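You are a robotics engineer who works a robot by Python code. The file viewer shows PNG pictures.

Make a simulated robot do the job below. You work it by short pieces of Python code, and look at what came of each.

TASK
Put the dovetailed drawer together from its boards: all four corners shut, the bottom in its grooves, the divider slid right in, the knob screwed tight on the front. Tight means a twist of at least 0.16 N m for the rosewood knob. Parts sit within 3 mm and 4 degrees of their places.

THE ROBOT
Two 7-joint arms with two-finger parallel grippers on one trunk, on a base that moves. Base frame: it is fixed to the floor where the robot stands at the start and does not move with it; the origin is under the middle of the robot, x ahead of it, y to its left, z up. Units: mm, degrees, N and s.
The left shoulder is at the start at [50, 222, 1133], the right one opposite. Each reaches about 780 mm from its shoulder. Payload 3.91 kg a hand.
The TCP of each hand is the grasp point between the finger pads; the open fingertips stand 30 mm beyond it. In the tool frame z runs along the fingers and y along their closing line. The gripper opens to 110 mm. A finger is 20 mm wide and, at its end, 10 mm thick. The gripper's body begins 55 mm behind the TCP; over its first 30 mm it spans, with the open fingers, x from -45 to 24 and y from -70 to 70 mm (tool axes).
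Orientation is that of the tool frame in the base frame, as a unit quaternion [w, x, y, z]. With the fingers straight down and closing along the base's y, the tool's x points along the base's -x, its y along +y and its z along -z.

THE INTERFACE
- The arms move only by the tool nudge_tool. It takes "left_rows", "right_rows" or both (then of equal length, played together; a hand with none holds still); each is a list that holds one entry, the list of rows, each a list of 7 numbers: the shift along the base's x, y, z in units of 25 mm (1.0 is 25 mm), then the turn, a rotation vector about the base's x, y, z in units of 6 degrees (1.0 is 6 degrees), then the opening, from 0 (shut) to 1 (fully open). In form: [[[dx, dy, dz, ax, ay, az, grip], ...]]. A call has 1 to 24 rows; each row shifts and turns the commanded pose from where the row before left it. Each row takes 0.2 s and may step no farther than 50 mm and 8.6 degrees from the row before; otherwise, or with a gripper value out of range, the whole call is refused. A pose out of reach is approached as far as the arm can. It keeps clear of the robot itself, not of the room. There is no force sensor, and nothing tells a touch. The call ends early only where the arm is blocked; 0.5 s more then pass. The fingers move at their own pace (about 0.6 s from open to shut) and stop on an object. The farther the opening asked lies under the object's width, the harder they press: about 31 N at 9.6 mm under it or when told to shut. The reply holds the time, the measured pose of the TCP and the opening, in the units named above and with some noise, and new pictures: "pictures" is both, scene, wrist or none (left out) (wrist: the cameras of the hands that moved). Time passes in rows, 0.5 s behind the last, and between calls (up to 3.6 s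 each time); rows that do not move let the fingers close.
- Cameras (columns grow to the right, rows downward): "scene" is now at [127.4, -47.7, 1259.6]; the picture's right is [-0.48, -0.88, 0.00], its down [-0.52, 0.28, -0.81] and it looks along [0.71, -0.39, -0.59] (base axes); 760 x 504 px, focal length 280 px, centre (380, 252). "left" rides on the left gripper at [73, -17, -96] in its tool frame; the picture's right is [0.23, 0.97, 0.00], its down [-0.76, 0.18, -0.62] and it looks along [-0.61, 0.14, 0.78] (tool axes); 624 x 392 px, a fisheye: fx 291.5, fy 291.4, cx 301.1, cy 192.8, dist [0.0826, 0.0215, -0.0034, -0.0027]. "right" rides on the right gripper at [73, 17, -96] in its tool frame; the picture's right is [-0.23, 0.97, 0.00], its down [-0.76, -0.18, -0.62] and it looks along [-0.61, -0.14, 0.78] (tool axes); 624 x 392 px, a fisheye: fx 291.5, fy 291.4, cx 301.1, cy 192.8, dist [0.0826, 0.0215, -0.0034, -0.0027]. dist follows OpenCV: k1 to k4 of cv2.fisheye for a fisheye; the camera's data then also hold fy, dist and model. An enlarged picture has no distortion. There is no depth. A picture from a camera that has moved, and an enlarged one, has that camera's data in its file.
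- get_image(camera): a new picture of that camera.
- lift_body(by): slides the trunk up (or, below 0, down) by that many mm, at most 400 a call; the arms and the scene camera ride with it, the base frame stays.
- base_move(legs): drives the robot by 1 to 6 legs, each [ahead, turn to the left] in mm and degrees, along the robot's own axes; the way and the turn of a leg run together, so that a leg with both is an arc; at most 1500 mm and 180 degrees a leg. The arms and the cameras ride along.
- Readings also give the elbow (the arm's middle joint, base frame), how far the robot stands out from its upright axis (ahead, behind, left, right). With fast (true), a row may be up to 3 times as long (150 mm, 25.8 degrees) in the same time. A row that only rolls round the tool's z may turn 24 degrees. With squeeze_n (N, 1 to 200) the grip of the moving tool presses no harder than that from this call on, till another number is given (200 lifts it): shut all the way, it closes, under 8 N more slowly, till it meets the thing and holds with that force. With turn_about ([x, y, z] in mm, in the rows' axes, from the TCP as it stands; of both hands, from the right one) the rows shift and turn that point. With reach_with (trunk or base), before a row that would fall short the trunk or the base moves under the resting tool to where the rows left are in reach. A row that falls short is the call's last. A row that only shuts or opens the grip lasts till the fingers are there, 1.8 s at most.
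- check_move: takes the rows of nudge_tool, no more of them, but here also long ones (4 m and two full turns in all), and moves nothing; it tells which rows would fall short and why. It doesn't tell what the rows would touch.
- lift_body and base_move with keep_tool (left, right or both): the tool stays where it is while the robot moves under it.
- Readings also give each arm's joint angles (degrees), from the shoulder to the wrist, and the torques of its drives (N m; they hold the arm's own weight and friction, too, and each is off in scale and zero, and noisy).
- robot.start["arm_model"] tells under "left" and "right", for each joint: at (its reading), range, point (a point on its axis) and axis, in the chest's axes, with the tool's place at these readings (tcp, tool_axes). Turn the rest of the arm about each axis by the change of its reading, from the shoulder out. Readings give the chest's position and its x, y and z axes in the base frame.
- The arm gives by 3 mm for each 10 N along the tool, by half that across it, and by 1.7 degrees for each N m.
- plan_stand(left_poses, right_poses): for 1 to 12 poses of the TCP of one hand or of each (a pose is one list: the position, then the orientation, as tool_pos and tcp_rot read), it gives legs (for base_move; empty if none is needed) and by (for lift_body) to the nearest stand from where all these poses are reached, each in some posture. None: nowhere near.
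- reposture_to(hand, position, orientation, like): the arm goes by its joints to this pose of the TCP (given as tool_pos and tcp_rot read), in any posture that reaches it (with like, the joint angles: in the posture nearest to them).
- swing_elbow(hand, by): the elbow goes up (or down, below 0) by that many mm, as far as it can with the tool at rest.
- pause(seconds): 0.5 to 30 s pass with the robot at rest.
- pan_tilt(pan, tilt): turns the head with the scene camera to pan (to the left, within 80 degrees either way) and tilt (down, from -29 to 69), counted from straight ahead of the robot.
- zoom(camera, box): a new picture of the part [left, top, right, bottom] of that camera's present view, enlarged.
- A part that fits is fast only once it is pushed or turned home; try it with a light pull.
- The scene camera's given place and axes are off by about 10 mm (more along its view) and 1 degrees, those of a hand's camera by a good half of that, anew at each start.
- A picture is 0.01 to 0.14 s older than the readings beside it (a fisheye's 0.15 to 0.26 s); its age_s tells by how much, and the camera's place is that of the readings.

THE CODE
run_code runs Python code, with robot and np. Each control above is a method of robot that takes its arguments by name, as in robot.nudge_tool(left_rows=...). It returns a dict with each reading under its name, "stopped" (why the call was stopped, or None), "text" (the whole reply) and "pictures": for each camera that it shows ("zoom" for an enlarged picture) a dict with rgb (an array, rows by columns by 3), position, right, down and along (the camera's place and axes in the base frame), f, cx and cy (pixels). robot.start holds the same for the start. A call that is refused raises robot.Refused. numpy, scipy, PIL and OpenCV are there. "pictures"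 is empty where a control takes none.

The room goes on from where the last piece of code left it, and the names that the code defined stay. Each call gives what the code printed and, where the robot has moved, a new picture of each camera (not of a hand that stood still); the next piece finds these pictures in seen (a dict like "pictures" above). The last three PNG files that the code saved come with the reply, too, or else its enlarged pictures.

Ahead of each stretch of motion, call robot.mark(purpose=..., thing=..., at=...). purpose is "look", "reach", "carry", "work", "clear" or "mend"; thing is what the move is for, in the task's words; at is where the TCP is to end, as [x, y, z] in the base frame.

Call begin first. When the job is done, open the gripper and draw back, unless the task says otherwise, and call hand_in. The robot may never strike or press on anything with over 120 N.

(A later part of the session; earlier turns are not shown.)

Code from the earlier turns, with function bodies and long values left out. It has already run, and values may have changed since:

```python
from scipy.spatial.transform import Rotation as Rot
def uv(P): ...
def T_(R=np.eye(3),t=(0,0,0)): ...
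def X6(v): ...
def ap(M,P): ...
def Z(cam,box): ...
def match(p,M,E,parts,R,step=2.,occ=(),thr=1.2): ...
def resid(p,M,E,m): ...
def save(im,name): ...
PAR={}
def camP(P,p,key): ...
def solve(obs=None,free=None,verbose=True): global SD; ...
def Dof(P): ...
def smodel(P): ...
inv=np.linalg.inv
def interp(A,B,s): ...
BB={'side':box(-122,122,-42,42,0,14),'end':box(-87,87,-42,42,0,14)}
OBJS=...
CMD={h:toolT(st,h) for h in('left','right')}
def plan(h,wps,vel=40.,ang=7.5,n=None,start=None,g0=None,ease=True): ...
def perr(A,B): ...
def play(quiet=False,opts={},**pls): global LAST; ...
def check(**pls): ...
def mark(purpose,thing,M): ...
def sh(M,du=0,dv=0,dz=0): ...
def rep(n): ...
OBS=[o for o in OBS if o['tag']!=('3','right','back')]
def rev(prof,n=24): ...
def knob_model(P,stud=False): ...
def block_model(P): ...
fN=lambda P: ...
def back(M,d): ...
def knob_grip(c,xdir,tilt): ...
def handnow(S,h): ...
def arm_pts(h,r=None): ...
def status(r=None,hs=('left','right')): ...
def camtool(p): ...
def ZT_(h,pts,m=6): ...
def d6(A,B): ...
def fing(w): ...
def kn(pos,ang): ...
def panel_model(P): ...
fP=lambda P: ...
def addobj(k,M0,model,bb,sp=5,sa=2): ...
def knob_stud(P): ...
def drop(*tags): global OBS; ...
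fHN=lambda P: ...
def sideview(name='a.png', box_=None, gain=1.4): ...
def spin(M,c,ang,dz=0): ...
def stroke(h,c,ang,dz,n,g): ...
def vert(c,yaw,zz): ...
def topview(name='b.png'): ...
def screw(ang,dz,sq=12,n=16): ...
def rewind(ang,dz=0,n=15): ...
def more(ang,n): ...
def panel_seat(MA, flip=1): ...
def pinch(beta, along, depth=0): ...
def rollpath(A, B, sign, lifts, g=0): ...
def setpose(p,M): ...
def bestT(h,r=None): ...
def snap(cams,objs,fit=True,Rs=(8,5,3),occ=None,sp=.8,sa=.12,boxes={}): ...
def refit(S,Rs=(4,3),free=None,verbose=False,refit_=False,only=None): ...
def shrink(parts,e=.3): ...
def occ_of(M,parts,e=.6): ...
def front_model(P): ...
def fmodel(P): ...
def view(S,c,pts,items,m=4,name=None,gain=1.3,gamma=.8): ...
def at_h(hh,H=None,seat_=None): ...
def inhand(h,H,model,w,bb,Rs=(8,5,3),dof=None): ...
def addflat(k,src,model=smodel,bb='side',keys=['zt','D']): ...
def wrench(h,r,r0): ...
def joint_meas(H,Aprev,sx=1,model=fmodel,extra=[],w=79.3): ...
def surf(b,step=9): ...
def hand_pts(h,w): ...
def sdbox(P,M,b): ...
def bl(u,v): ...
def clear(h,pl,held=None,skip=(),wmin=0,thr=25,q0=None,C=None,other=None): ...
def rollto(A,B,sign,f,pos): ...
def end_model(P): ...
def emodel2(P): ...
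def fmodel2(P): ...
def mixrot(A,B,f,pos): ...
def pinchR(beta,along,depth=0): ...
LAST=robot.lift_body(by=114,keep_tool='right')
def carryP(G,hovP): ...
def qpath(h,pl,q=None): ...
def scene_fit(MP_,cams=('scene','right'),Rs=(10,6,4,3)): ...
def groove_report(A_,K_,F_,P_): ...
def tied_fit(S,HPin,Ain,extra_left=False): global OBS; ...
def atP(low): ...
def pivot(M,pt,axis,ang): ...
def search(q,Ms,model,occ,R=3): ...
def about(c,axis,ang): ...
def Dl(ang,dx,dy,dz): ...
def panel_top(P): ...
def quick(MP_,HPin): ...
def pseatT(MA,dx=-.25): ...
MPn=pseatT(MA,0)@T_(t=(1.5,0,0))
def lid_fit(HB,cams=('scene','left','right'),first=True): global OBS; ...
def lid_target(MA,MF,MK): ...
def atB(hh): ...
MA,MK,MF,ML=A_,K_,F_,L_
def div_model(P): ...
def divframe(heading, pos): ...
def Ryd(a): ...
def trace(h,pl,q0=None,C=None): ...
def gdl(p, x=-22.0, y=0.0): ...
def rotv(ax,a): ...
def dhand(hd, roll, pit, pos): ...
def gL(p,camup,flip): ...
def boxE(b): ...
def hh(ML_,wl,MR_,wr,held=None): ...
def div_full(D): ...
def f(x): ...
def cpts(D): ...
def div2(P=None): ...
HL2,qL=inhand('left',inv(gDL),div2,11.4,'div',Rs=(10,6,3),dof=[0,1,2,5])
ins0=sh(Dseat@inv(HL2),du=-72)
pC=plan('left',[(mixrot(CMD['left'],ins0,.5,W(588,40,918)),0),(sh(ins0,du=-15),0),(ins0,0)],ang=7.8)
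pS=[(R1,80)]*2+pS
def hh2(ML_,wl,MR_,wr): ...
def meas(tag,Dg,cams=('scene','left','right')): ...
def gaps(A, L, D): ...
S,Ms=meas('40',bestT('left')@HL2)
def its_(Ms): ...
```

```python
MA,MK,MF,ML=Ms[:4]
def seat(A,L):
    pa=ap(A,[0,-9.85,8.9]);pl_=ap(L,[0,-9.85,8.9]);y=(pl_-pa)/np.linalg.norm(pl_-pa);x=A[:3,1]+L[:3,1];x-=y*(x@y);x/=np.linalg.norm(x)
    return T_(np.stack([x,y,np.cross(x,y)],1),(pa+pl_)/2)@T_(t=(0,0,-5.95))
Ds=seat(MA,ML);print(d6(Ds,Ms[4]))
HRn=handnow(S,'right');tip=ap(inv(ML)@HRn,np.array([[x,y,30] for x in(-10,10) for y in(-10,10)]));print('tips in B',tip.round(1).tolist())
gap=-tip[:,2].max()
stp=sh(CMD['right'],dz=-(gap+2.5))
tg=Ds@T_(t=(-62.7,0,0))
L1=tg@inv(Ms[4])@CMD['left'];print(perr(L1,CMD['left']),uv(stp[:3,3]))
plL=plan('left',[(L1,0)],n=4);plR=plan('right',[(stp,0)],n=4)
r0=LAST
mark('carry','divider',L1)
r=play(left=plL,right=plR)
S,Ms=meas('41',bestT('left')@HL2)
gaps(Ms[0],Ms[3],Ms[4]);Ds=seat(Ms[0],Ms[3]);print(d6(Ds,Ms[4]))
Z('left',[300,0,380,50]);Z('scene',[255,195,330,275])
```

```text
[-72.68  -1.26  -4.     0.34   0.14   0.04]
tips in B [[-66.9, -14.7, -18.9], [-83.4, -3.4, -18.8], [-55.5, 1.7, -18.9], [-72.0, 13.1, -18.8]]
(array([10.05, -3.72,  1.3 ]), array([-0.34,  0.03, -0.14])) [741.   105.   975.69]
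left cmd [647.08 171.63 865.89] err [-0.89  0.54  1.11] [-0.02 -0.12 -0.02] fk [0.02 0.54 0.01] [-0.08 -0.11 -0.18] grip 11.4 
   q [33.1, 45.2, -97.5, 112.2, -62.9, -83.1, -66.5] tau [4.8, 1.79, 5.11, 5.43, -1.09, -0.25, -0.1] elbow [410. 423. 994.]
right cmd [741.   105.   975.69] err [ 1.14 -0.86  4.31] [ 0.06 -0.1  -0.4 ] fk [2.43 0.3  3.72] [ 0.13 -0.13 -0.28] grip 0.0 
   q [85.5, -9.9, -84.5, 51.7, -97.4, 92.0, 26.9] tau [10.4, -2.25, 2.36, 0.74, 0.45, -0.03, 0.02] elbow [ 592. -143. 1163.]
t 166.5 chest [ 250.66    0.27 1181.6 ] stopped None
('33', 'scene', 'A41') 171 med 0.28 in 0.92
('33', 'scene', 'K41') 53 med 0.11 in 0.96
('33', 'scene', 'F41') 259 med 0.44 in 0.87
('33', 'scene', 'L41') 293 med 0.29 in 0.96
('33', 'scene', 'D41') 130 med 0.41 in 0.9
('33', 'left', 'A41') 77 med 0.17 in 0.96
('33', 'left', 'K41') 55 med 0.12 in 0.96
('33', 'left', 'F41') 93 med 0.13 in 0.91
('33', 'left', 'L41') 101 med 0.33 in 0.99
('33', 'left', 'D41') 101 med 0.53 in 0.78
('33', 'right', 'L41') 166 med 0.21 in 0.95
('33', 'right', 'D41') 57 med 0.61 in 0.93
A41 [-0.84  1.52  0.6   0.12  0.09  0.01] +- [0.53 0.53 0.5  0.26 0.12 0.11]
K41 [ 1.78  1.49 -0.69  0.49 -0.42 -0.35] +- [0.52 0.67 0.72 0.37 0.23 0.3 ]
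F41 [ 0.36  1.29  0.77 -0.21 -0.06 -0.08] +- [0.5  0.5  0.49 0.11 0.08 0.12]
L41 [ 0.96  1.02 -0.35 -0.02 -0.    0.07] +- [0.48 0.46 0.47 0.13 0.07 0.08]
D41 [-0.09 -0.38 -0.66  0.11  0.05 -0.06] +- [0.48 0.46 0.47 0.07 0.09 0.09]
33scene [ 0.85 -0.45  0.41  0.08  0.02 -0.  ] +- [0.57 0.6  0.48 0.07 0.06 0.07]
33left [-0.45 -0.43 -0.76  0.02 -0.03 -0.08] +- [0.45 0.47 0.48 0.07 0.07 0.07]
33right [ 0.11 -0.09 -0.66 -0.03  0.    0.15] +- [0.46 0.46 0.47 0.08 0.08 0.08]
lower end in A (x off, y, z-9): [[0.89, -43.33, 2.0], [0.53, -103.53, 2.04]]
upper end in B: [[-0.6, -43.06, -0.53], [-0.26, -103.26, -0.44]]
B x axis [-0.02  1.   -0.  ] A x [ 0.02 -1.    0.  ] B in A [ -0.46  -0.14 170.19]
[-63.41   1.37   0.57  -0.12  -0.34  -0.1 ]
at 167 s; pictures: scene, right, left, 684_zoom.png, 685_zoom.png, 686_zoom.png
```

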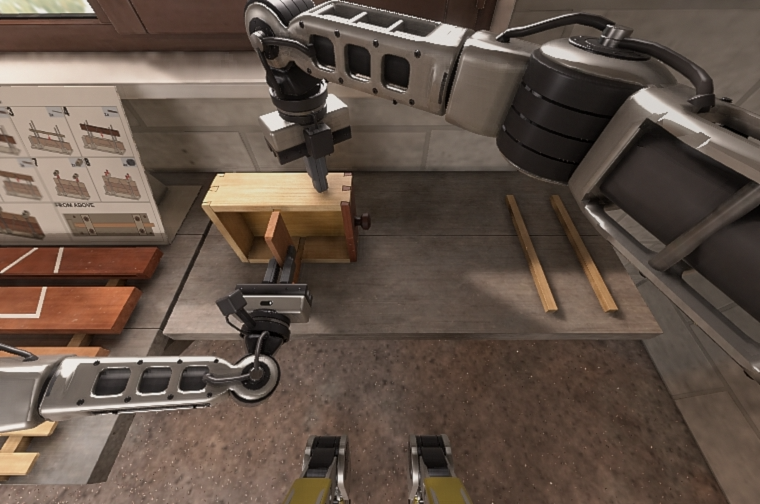

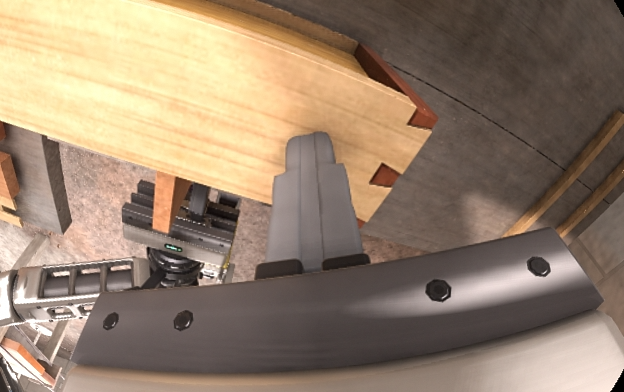

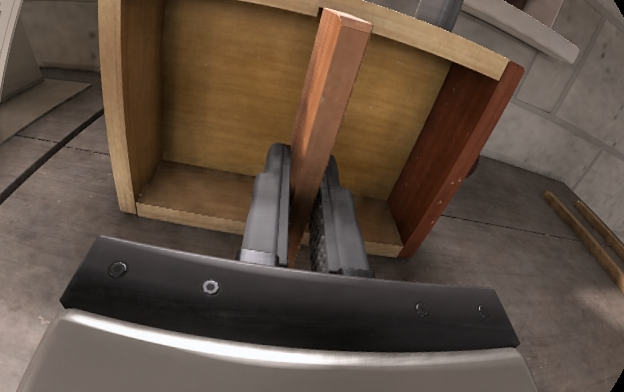

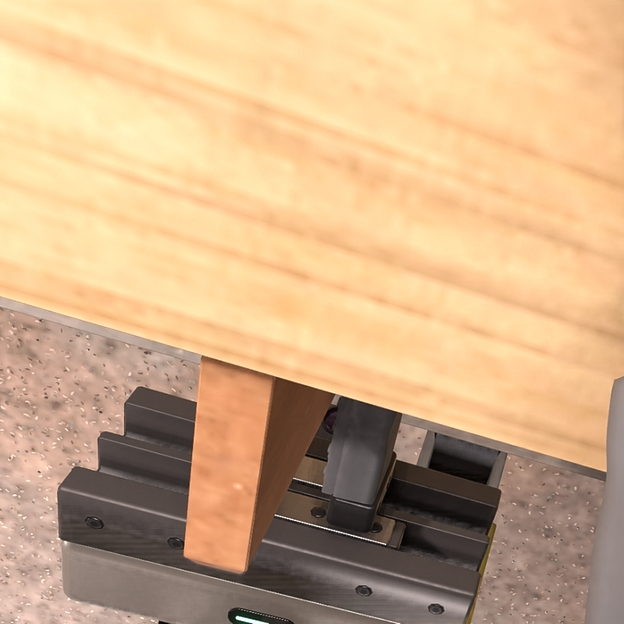

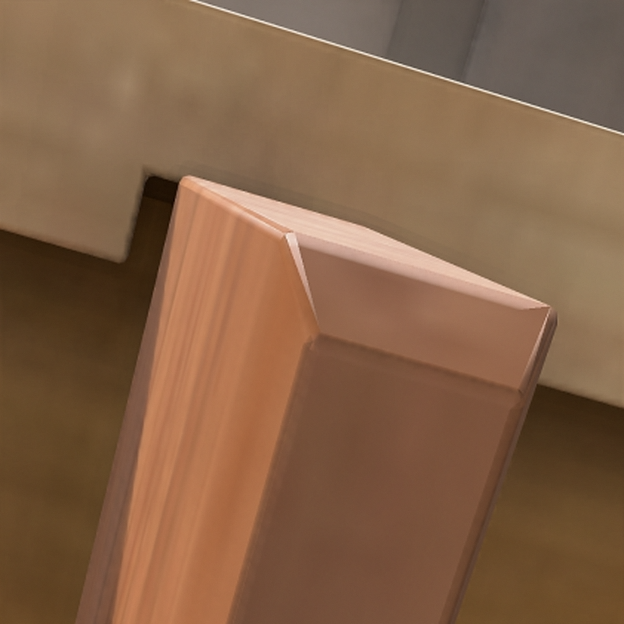

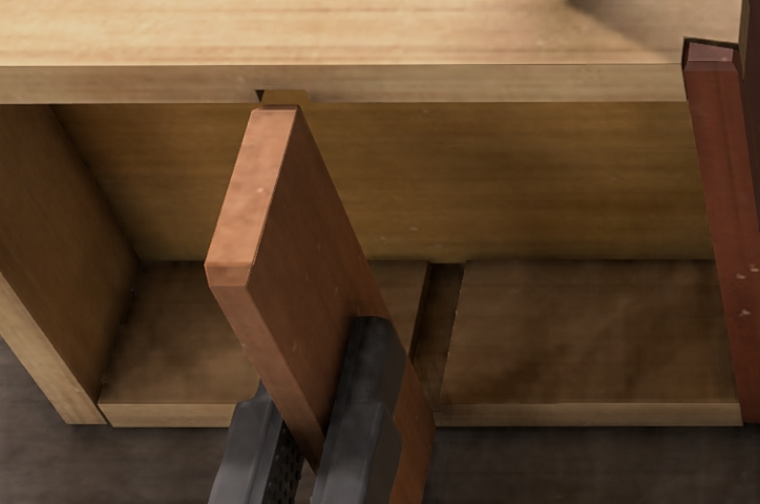

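```python
MA,MK,MF,ML=Ms[:4]
tg=Ds@T_(t=(-57.4,0.15,0))
L2=tg@inv(Ms[4])@CMD['left'];print(perr(L2,CMD['left']))
La=Ds@T_(t=(-62.2,0.15,0))@inv(Ms[4])@CMD['left']
mark('carry','divider',Ds@inv(HL2))
r=play(left=[(La,0),(interp(La,L2,.5),0),(L2,0)])
S,Ms=meas('42',bestT('left')@HL2)
gaps(Ms[0],Ms[3],Ms[4]);Ds=seat(Ms[0],Ms[3]);print(d6(Ds,Ms[4]))
Z('left',[300,0,380,50]);Z('scene',[255,195,330,275])
```

```text
(array([ 6.04,  0.56, -1.26]), array([ 0.12, -0.09,  0.34]))
left cmd [653.12 172.19 864.62] err [-1.18 -1.8   0.48] [-0.22 -0.05  0.07] fk [ 0.03 -0.81  0.77] [-0.2  -0.09 -0.04] grip 11.4 
   q [33.4, 44.5, -96.9, 111.3, -62.2, -82.9, -66.6] tau [4.96, 1.32, 4.91, 5.03, -1.09, -0.25, -0.11] elbow [410. 420. 992.]
t 167.4 chest [ 250.66    0.27 1181.4 ] stopped None
('34', 'scene', 'A42') 165 med 0.29 in 0.93
('34', 'scene', 'K42') 66 med 0.15 in 0.92
('34', 'scene', 'F42') 255 med 0.35 in 0.87
('34', 'scene', 'L42') 298 med 0.28 in 0.94
('34', 'scene', 'D42') 133 med 0.4 in 0.78
('34', 'left', 'A42') 74 med 0.18 in 0.91
('34', 'left', 'K42') 48 med 0.82 in 0.69
('34', 'left', 'F42') 94 med 0.19 in 0.9
('34', 'left', 'L42') 105 med 0.34 in 0.95
('34', 'left', 'D42') 100 med 0.54 in 0.8
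('34', 'right', 'L42') 167 med 0.17 in 0.95
('34', 'right', 'D42') 45 med 0.73 in 0.8
A42 [ 0.8   0.78 -0.3  -0.1   0.05  0.03] +- [0.53 0.53 0.51 0.28 0.12 0.11]
K42 [ 0.2   5.3  -4.18 -0.91 -3.5  -3.62] +- [0.52 0.59 0.54 0.19 0.33 0.42]
F42 [-0.28  0.84 -0.7  -0.02 -0.09  0.01] +- [0.5  0.5  0.49 0.11 0.08 0.12]
L42 [-0.6   0.85  0.18 -0.11  0.02 -0.02] +- [0.47 0.46 0.47 0.13 0.07 0.08]
D42 [-0.3  -0.55 -0.64  0.08 -0.03 -0.23] +- [0.48 0.46 0.47 0.07 0.09 0.1 ]
34scene [ 0.66 -0.42  0.14  0.13  0.13  0.01] +- [0.57 0.6  0.48 0.07 0.06 0.07]
34left [-0.53 -0.54 -1.16  0.03 -0.19 -0.05] +- [0.45 0.47 0.48 0.07 0.07 0.07]
34right [ 0.44  0.44 -0.59 -0.05  0.19  0.06] +- [0.46 0.46 0.47 0.09 0.08 0.08]
lower end in A (x off, y, z-9): [[0.87, -38.51, 1.27], [0.9, -98.72, 1.31]]
upper end in B: [[-0.65, -38.05, 0.18], [-0.7, -98.25, 0.04]]
B x axis [-0.02  1.   -0.  ] A x [ 0.02 -1.   -0.  ] B in A [ -0.82  -0.36 170.31]
[-58.54   0.66   0.79  -0.09   0.04  -0.17]
at 167 s; pictures: scene, left, 703_zoom.png, 704_zoom.png, 705_zoom.png
```

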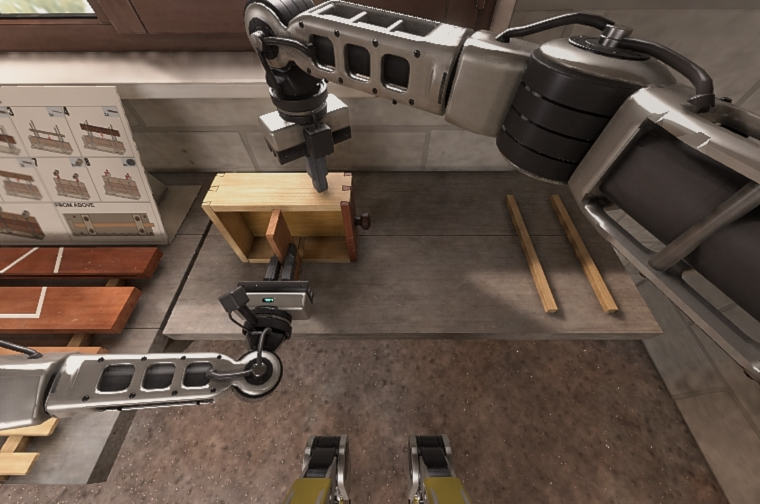

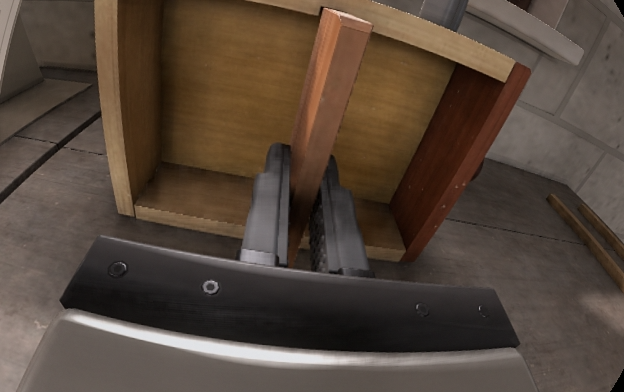

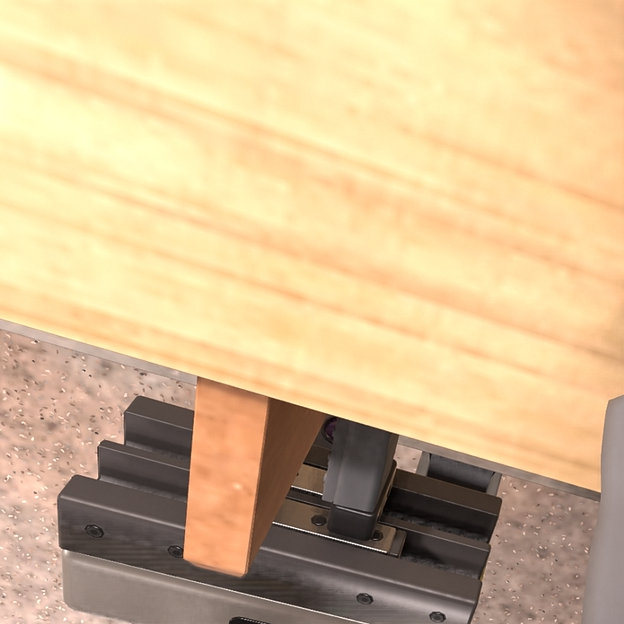

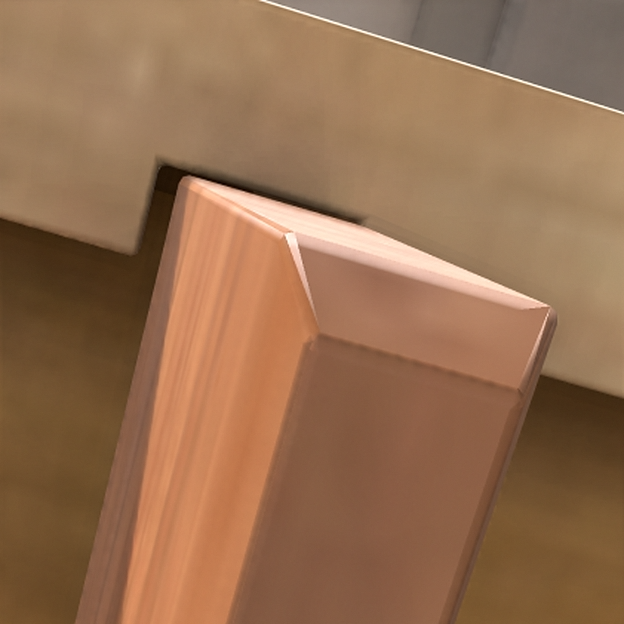

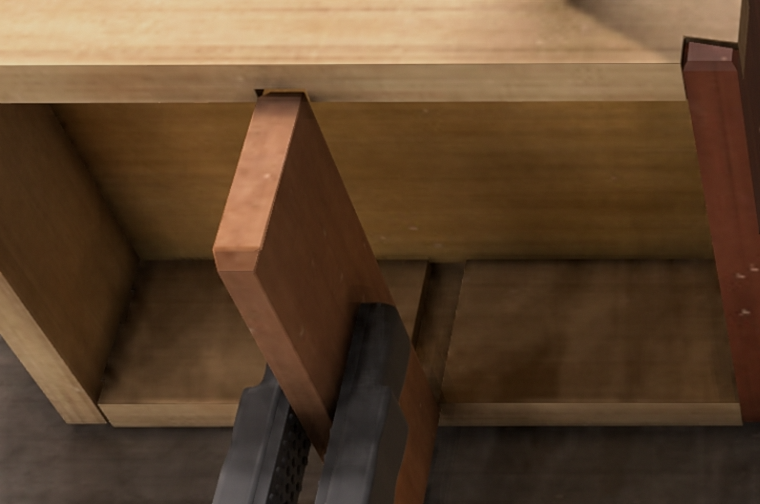

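```python
MA,_,MF,ML=Ms[:4]
def aim(x,D,corr=.75):
    e=d6(Ds,D);e2=e*(1-corr);e2[0]=x
    return Ds@X6(e2)@inv(D)@CMD['left']
La,Lb=aim(-55.5,Ms[4]),aim(-44,Ms[4]);print(perr(Lb,CMD['left']))
r0=LAST
mark('work','divider',Ds@inv(HL2))
r=play(left=[(La,0),(interp(La,Lb,.3),0),(interp(La,Lb,.7),0),(Lb,0)])
print(wrench('left',r,r0));status(r,['right'])
S,Ms=meas('43',bestT('left')@HL2)
gaps(Ms[0],Ms[3],Ms[4]);Ds=seat(Ms[0],Ms[3]);print(d6(Ds,Ms[4]))
Z('left',[300,0,380,50]);Z('scene',[255,195,330,275])
```

```text
(array([14.52,  0.9 , -0.54]), array([ 0.07, -0.13, -0.03]))
left cmd [667.63 173.09 864.09] err [-0.36 -0.43  1.31] [-0.22 -0.23  0.1 ] fk [ 0.24 -0.06  0.19] [-0.17 -0.07  0.05] grip 11.4 
   q [35.6, 43.9, -97.3, 109.3, -60.5, -81.8, -65.5] tau [3.7, 1.24, 4.2, 4.6, -0.8, -0.18, -0.03] elbow [418. 416. 997.]
t 168.9 chest [ 250.61    0.14 1181.2 ] stopped None
(array([-1.12, -0.16, -2.54]), array([-0.07, -0.18,  0.08]))
right cmd [741.   105.   975.69] err [ 1.14 -0.86  4.31] [ 0.06 -0.1  -0.4 ] fk [ 2.22 -0.11  3.33] [ 0.04 -0.09 -0.38] grip 0.0 
   q [85.5, -9.9, -84.5, 51.7, -97.4, 92.1, 27.0] tau [10.65, -1.63, 2.45, 1.15, 0.44, -0.02, 0.03] elbow [ 592. -143. 1163.]
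t 168.9 chest [ 250.61    0.14 1181.2 ] stopped None
('35', 'scene', 'A43') 160 med 0.31 in 0.94
('35', 'scene', 'K43') 66 med 0.15 in 0.88
('35', 'scene', 'F43') 258 med 0.34 in 0.86
('35', 'scene', 'L43') 291 med 0.21 in 0.97
('35', 'scene', 'D43') 104 med 0.5 in 0.81
('35', 'left', 'A43') 44 med 0.16 in 0.89
('35', 'left', 'K43') 64 med 0.19 in 0.83
('35', 'left', 'F43') 79 med 0.15 in 0.86
('35', 'left', 'L43') 106 med 0.36 in 0.89
('35', 'left', 'D43') 99 med 0.54 in 0.78
('35', 'right', 'L43') 165 med 0.18 in 0.96
('35', 'right', 'D43') 35 med 0.79 in 0.91
A43 [-0.72 -0.8  -0.19 -0.05 -0.18 -0.12] +- [0.53 0.54 0.5  0.29 0.12 0.1 ]
K43 [-0.12  0.15 -0.52 -0.51 -0.73 -0.89] +- [0.52 0.58 0.59 0.26 0.28 0.35]
F43 [-0.46 -1.01  0.71  0.11  0.08 -0.07] +- [0.49 0.5  0.49 0.11 0.08 0.11]
L43 [ 0.55 -0.87  0.12  0.04  0.02  0.02] +- [0.47 0.46 0.47 0.13 0.07 0.08]
D43 [-0.24 -0.46 -0.3  -0.05 -0.08 -0.22] +- [0.48 0.46 0.48 0.08 0.1  0.1 ]
35scene [ 0.65 -0.51  0.29  0.04  0.05  0.02] +- [0.58 0.6  0.48 0.07 0.06 0.07]
35left [-0.44 -0.27 -0.64 -0.02  0.02 -0.12] +- [0.46 0.47 0.48 0.07 0.07 0.07]
35right [ 0.28 -0.09 -0.54  0.03  0.09  0.06] +- [0.46 0.46 0.47 0.09 0.09 0.08]
lower end in A (x off, y, z-9): [[0.59, -22.55, 0.86], [0.74, -82.76, 0.67]]
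upper end in B: [[-0.0, -22.45, 0.68], [-0.06, -82.65, 0.75]]
B x axis [-0.02  1.    0.  ] A x [ 0.02 -1.    0.  ] B in A [ -0.11  -0.59 170.38]
[-42.76   0.12   0.35  -0.22   0.1   -0.04]
at 169 s; pictures: scene, left, 722_zoom.png, 723_zoom.png, 724_zoom.png
```

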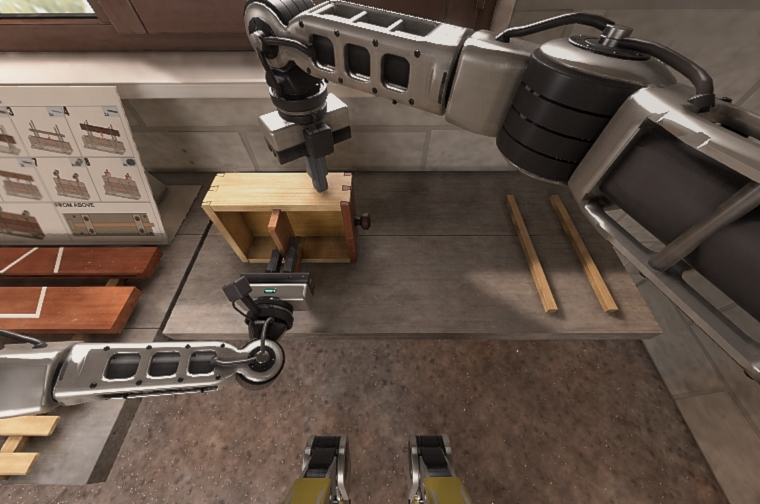

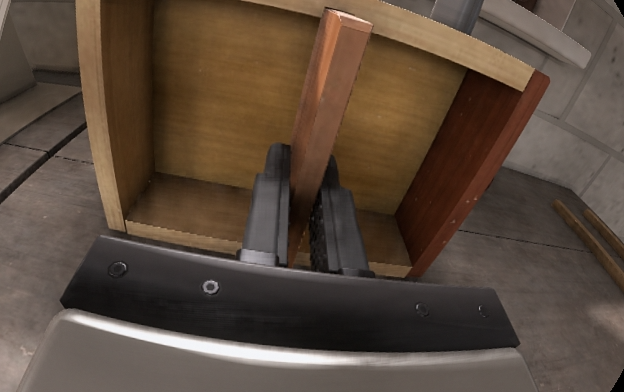

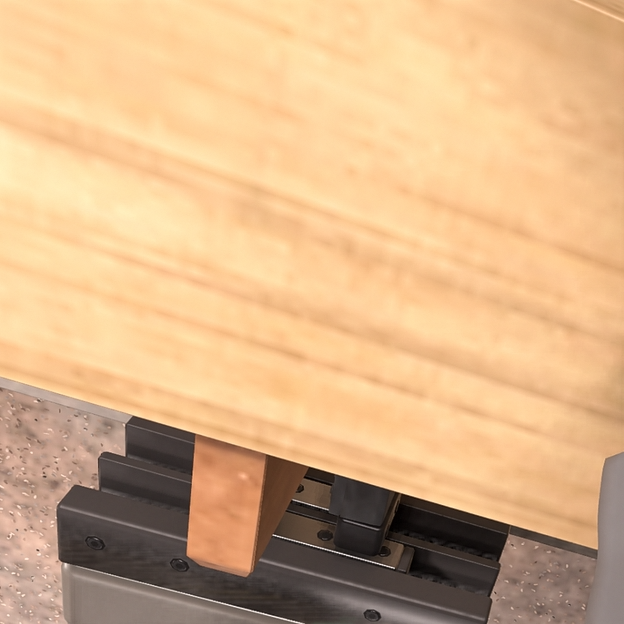

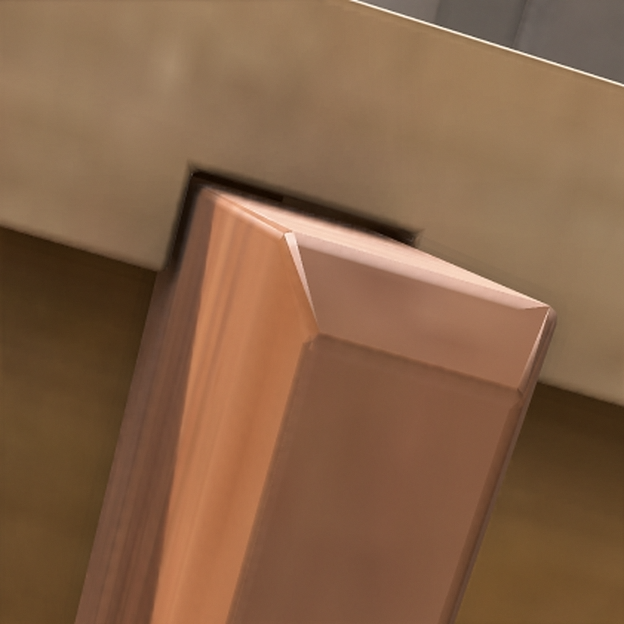

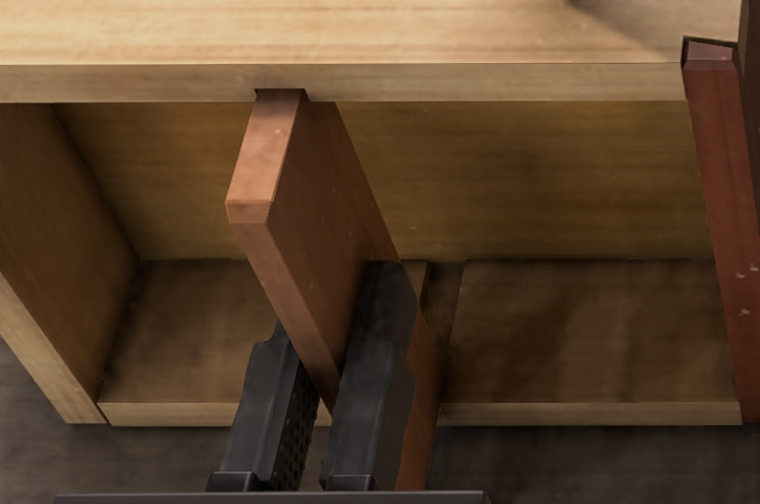

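```python
MA,_,MF,ML=Ms[:4]
Lc=aim(2.0,Ms[4],.6);print(perr(Lc,CMD['left']))
A0=CMD['left']
pl=[(interp(A0,Lc,f_),0) for f_ in (.1,.28,.48,.67,.82,.92,.97,1)]
check(left=pl)
r0=LAST
mark('work','divider',Lc)
r=play(left=pl)
print(wrench('left',r,r0));status(r,['right'])
S,Ms=meas('44',bestT('left')@HL2)
gaps(Ms[0],Ms[3],Ms[4]);Ds=seat(Ms[0],Ms[3]);print(d6(Ds,Ms[4]))
Z('left',[300,0,380,50]);Z('scene',[255,195,330,275])
```

```text
(array([44.74,  1.11, -0.03]), array([ 0.13, -0.02, -0.06]))
every row is in reach
left cmd [712.38 174.2  864.06] err [-1.9   0.13  0.14] [0.09 0.05 0.16] fk [-0.63 -0.28  0.75] [0.09 0.06 0.17] grip 11.4 
   q [38.8, 41.7, -94.4, 103.4, -56.7, -76.2, -64.7] tau [5.44, 0.99, 5.4, 2.13, -0.25, 0.0, -0.07] elbow [433. 414. 998.]
t 170.8 chest [ 250.25    0.2  1181.2 ] stopped None
(array([10.57, -1.39, -4.63]), array([ 0.04, -0.26,  0.35]))
right cmd [741.   105.   975.69] err [ 1.05 -0.91  4.31] [ 0.06 -0.1  -0.4 ] fk [ 2.35 -0.35  3.46] [ 0.03 -0.1  -0.38] grip 0.0 
   q [85.5, -9.9, -84.5, 51.6, -97.4, 92.1, 26.9] tau [10.61, -2.4, 2.65, 0.86, 0.56, 0.12, 0.03] elbow [ 592. -143. 1163.]
t 170.8 chest [ 250.25    0.2  1181.2 ] stopped None
('36', 'scene', 'A44') 106 med 0.33 in 0.92
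('36', 'scene', 'K44') 45 med 0.12 in 0.98
('36', 'scene', 'F44') 259 med 0.44 in 0.86
('36', 'scene', 'L44') 292 med 0.22 in 0.96
('36', 'scene', 'D44') 51 med 0.55 in 0.78
('36', 'left', 'A44') 7 med 0.76 in 0.57
('36', 'left', 'K44') 44 med 0.19 in 0.86
('36', 'left', 'F44') 54 med 0.18 in 0.85
('36', 'left', 'L44') 104 med 0.14 in 0.87
('36', 'left', 'D44') 85 med 0.47 in 0.85
('36', 'right', 'L44') 166 med 0.18 in 0.96
A44 [ 0.33  0.18 -0.76  0.45  0.24  0.1 ] +- [0.53 0.64 0.53 0.56 0.14 0.12]
K44 [-0.27  0.64 -1.03 -0.42 -0.04  0.03] +- [0.53 0.62 0.69 0.28 0.22 0.22]
F44 [-0.86  0.94 -0.3  -0.08  0.   -0.11] +- [0.49 0.51 0.49 0.13 0.09 0.12]
L44 [-0.38 -0.39  0.19  0.05 -0.02 -0.09] +- [0.47 0.46 0.47 0.14 0.08 0.08]
D44 [ 0.24 -0.55 -0.46 -0.14 -0.31 -0.76] +- [0.5  0.47 0.49 0.09 0.12 0.11]
36scene [ 0.93 -0.58 -0.06  0.01  0.07 -0.06] +- [0.6  0.62 0.49 0.07 0.06 0.08]
36left [-0.5  -0.71 -0.39 -0.19  0.1  -0.05] +- [0.46 0.48 0.48 0.09 0.08 0.07]
36right [-0.08 -0.17 -0.31  0.    0.05 -0.04] +- [0.48 0.48 0.48 0.1  0.11 0.08]
lower end in A (x off, y, z-9): [[-0.46, 20.65, 1.25], [-0.61, -39.54, 2.25]]
upper end in B: [[0.16, 23.05, 0.76], [0.39, -37.14, 0.17]]
B x axis [-0.02  1.   -0.  ] A x [ 0.02 -1.   -0.  ] B in A [ -0.77   0.19 170.95]
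[ 1.62  0.65 -0.4   0.09 -0.18 -0.91]
at 171 s; pictures: scene, left, 742_zoom.png, 743_zoom.png, 744_zoom.png
```

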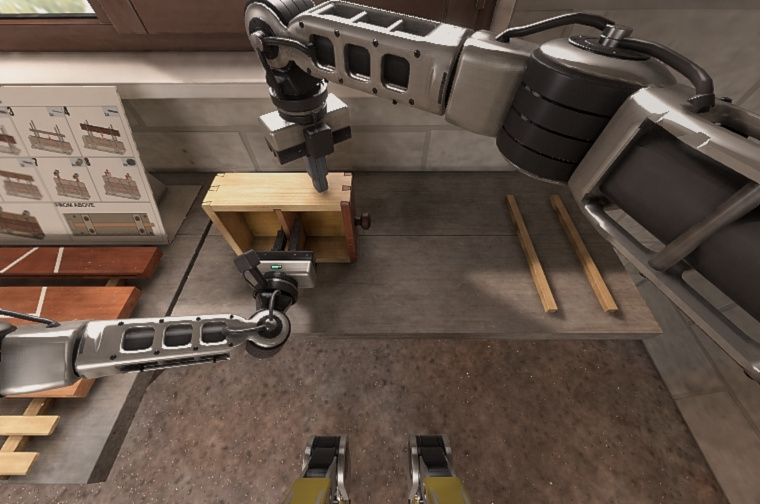

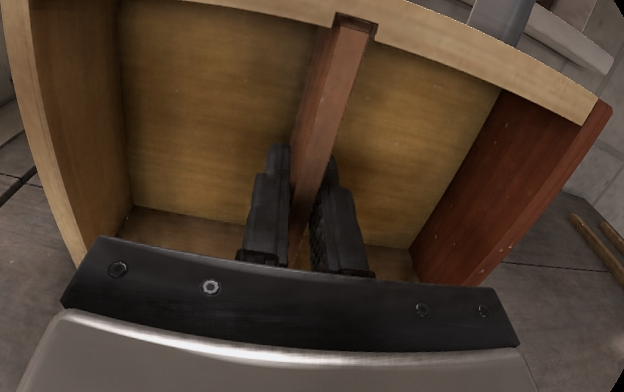

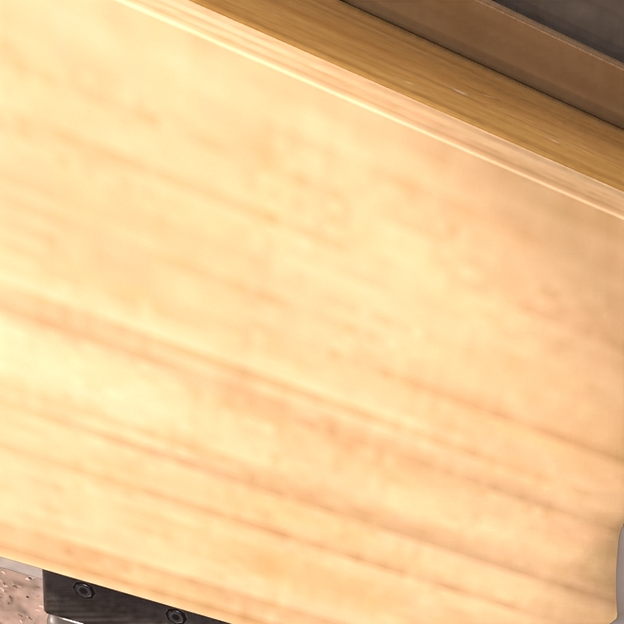

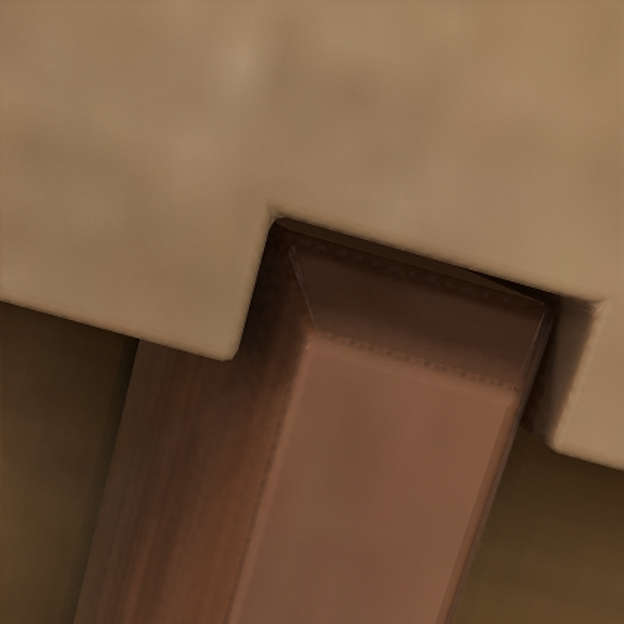

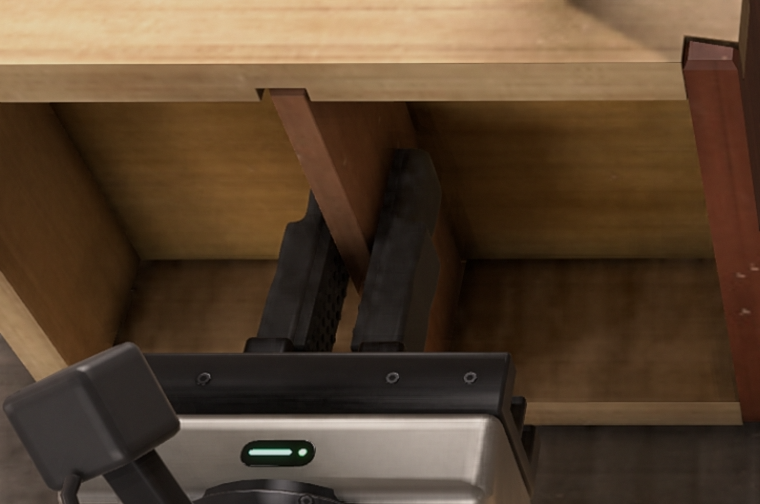

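```python
A0=CMD['left'];Rr=CMD['right']
e1=back(A0,55);e2=sh(back(A0,112),dz=15)
plL=[(back(A0,1),40)]+plan('left',[(e1,50),(e2,80)],start=back(A0,1),g0=40,vel=22)
u1=sh(Rr,dz=30);u2=sh(Rr,du=-45,dv=-95,dz=60)
plR=[(Rr,0)]*3+plan('right',[(u1,0),(u2,80)],vel=30)
print(len(plL),len(plR))
clear('left',plL,skip=['div'],thr=40);clear('right',plR,skip=['div'],thr=40)
check(left=plL,right=plR)
mark('clear','divider',e2)
r=play(left=plL,right=plR)
za=Z('scene',[190,150,400,290]);zb=Z('left',[90,0,560,260])
```

```text
8 9
left 8 rows; ik err 0.0 end q [ 26.  48. -96. 119. -69. -87. -71.] {('finger', 'panel'): (np.float64(19.8), 0), ('body', 'bench'): (np.float64(39.2), 2)}
right 9 rows; ik err 0.0 end q [ 92.  13. -84.  86. -88.  96.  39.] {('finger', 'B'): (np.float64(-3.7), 0), ('finger', 'panel'): (np.float64(10.0), 0), ('finger', 'front'): (np.float64(22.0), 0)}
every row is in reach
left cmd [600.41 171.88 878.39] err [-1.22 -0.03  0.41] [ 0.11 -0.03 -0.02] fk [-0.64  0.22 -0.82] [ 0.18 -0.12 -0.01] grip 79.5 
   q [29.7, 47.4, -100.5, 119.2, -67.6, -89.2, -70.2] tau [3.68, 1.41, 3.96, 4.98, -1.03, -0.29, -0.02] elbow [392. 431. 994.]
right cmd [ 696.     10.   1035.69] err [-0.52  0.23  0.31] [-0.21  0.14 -0.29] fk [-0.42  0.15 -0.33] [-0.14  0.16 -0.38] grip 79.7 
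   q [88.8, 12.5, -80.0, 85.8, -91.8, 99.8, 38.8] tau [15.32, -1.62, 6.6, 0.22, 0.12, 0.16, 0.0] elbow [ 600. -260. 1180.]
t 173.2 chest [ 249.36    0.23 1180.6 ] stopped None
at 173 s; pictures: scene, right, left, 748_zoom.png, 749_zoom.png
```

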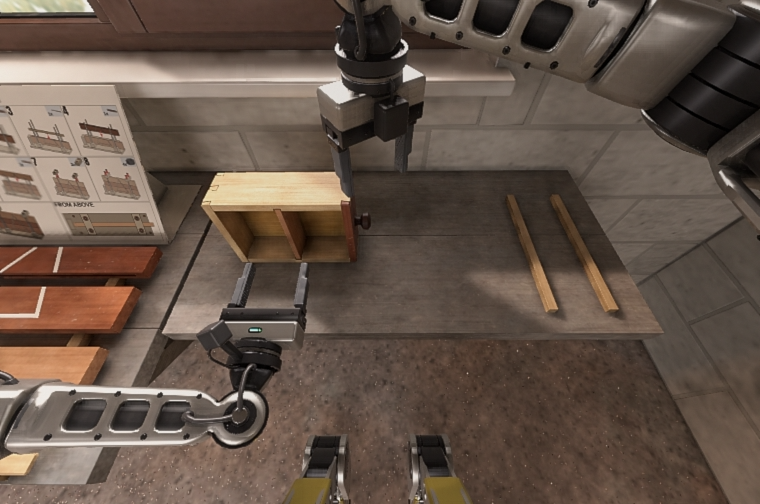

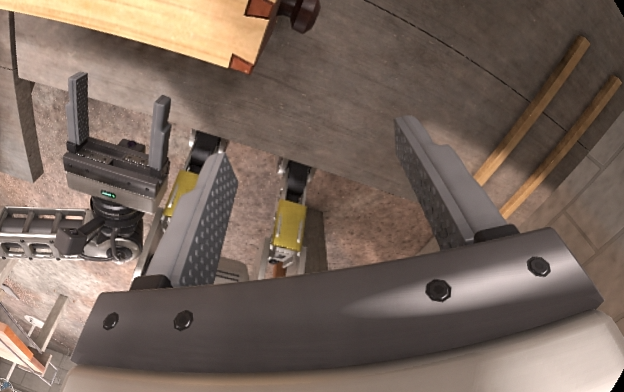

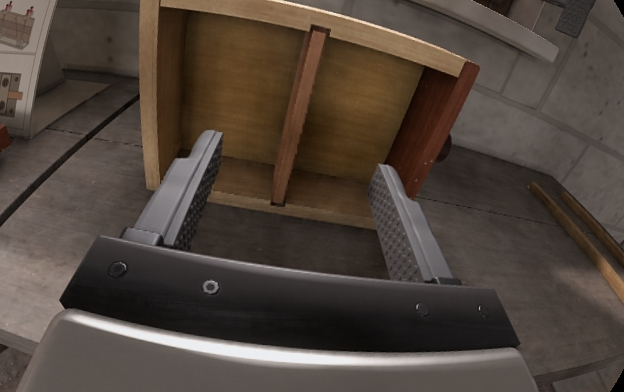

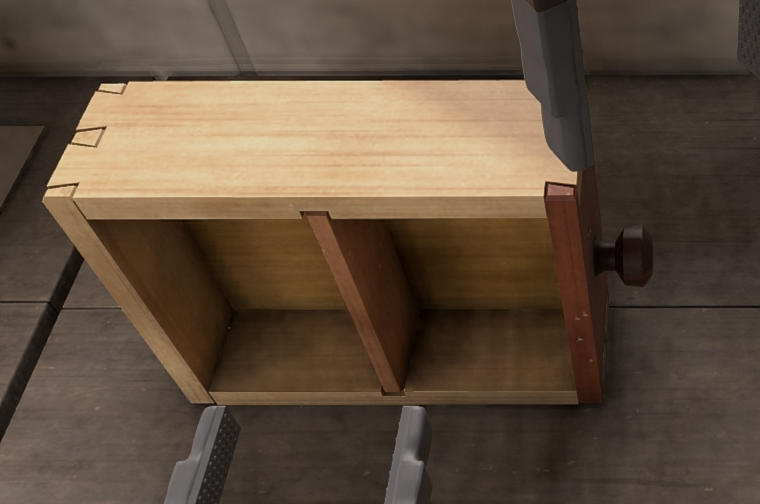

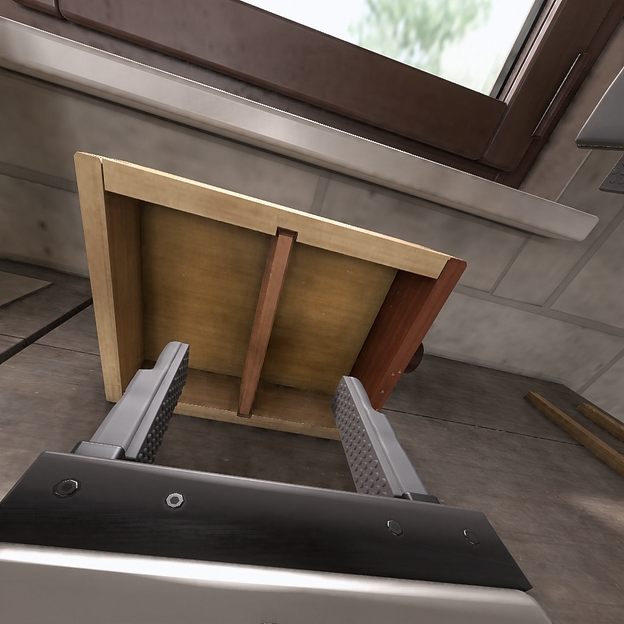

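```python
Dg=seat(MA,ML)@T_(t=(1.5,0,0))
S,Ms=meas('45',Dg)
A_,K_,F_,L_,D_=Ms
gaps(A_,L_,D_);print('divider vs seat',d6(seat(A_,L_),D_))
for n_,M in(('back',K_),('front',F_),('side B',L_)):
    R_=inv(A_)@M;Rn=np.round(R_[:3,:3]);print(n_,R_[:3,3].round(2),'deg off square',np.degrees(Rot.from_matrix(R_[:3,:3]@Rn.T).magnitude()).round(2))
view(S,'left',np.vstack([ap(A_,BB['side']),ap(L_,BB['side'])]),its_(Ms),name='a.png')
z1=Z('right',[215,0,335,80]);save(z1['rgb'],'b.png')
z2=Z('scene',[0,80,175,250]);save(z2['rgb'],'c.png')
```

```text
('37', 'scene', 'A45') 205 med 0.31 in 0.94
('37', 'scene', 'K45') 67 med 0.13 in 0.81
('37', 'scene', 'F45') 222 med 0.29 in 0.8
('37', 'scene', 'L45') 215 med 0.18 in 0.98
('37', 'scene', 'D45') 115 med 0.41 in 0.72
('37', 'left', 'A45') 116 med 0.3 in 0.8
('37', 'left', 'K45') 75 med 0.19 in 0.91
('37', 'left', 'F45') 87 med 0.27 in 0.86
('37', 'left', 'L45') 250 med 0.19 in 0.86
('37', 'left', 'D45') 156 med 0.58 in 0.74
('37', 'right', 'L45') 152 med 0.41 in 0.93
A45 [ 0.77 -1.56  0.63  0.07  0.05 -0.02] +- [0.55 0.59 0.55 0.17 0.14 0.12]
K45 [-1.06 -1.55  1.31  0.16  0.14 -0.13] +- [0.58 0.64 0.55 0.13 0.17 0.24]
F45 [ 1.1  -1.31 -0.86  0.04  0.22  0.21] +- [0.52 0.52 0.51 0.11 0.09 0.17]
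L45 [-1.14 -1.17 -0.37 -0.1   0.06  0.02] +- [0.49 0.47 0.49 0.1  0.08 0.08]
D45 [-1.97  0.35  0.81  0.2  -0.29 -0.21] +- [0.5  0.5  0.5  0.08 0.11 0.12]
37scene [ 1.31  0.37 -0.51  0.02  0.03  0.05] +- [0.59 0.62 0.5  0.07 0.07 0.08]
37left [-0.12  0.11 -0.56 -0.08 -0.04 -0.09] +- [0.48 0.49 0.5  0.08 0.09 0.08]
37right [ 2.52 -0.39  0.25 -0.07  0.04  0.09] +- [0.49 0.48 0.52 0.11 0.11 0.08]
lower end in A (x off, y, z-9): [[-0.1, 21.04, 0.46], [-0.33, -39.16, 0.53]]
upper end in B: [[-0.11, 21.18, 0.92], [0.22, -39.02, 0.7]]
B x axis [-0.02  1.    0.  ] A x [ 0.02 -1.    0.  ] B in A [  0.1   -0.   170.12]
divider vs seat [ 0.89 -0.15 -0.14  0.06 -0.26 -0.06]
back [-120.36    0.3    83.52] deg off square 0.96
front [120.3   -0.05  84.82] deg off square 0.12
side B [  0.1   -0.   170.12] deg off square 0.23
at 173 s; pictures: a.png, b.png, c.png
```

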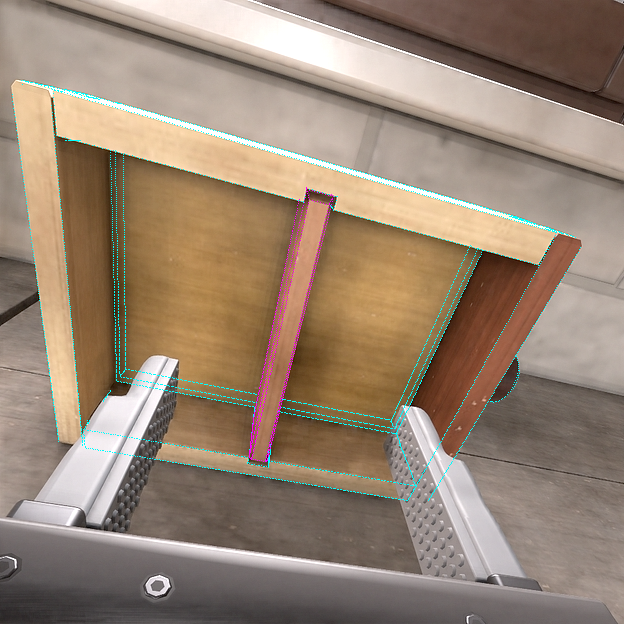

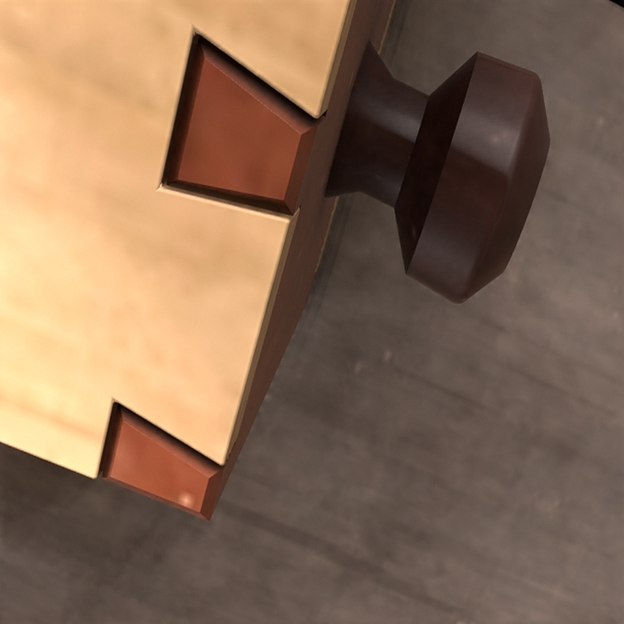

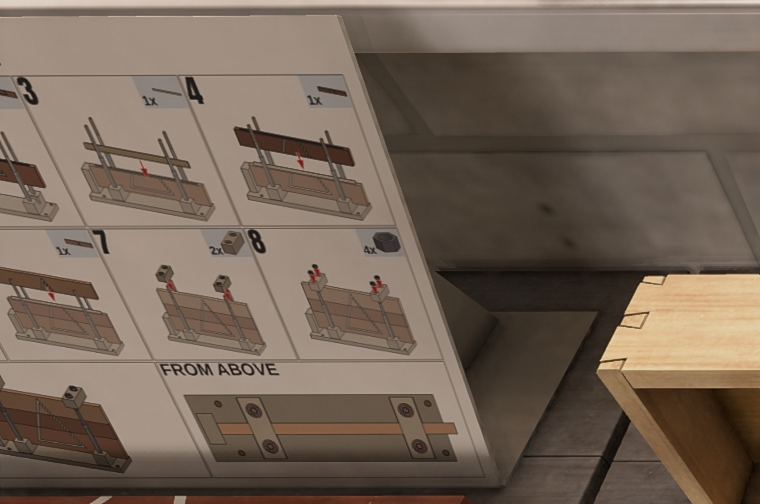

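Request:
hand_in()

```text
Handed in.
```

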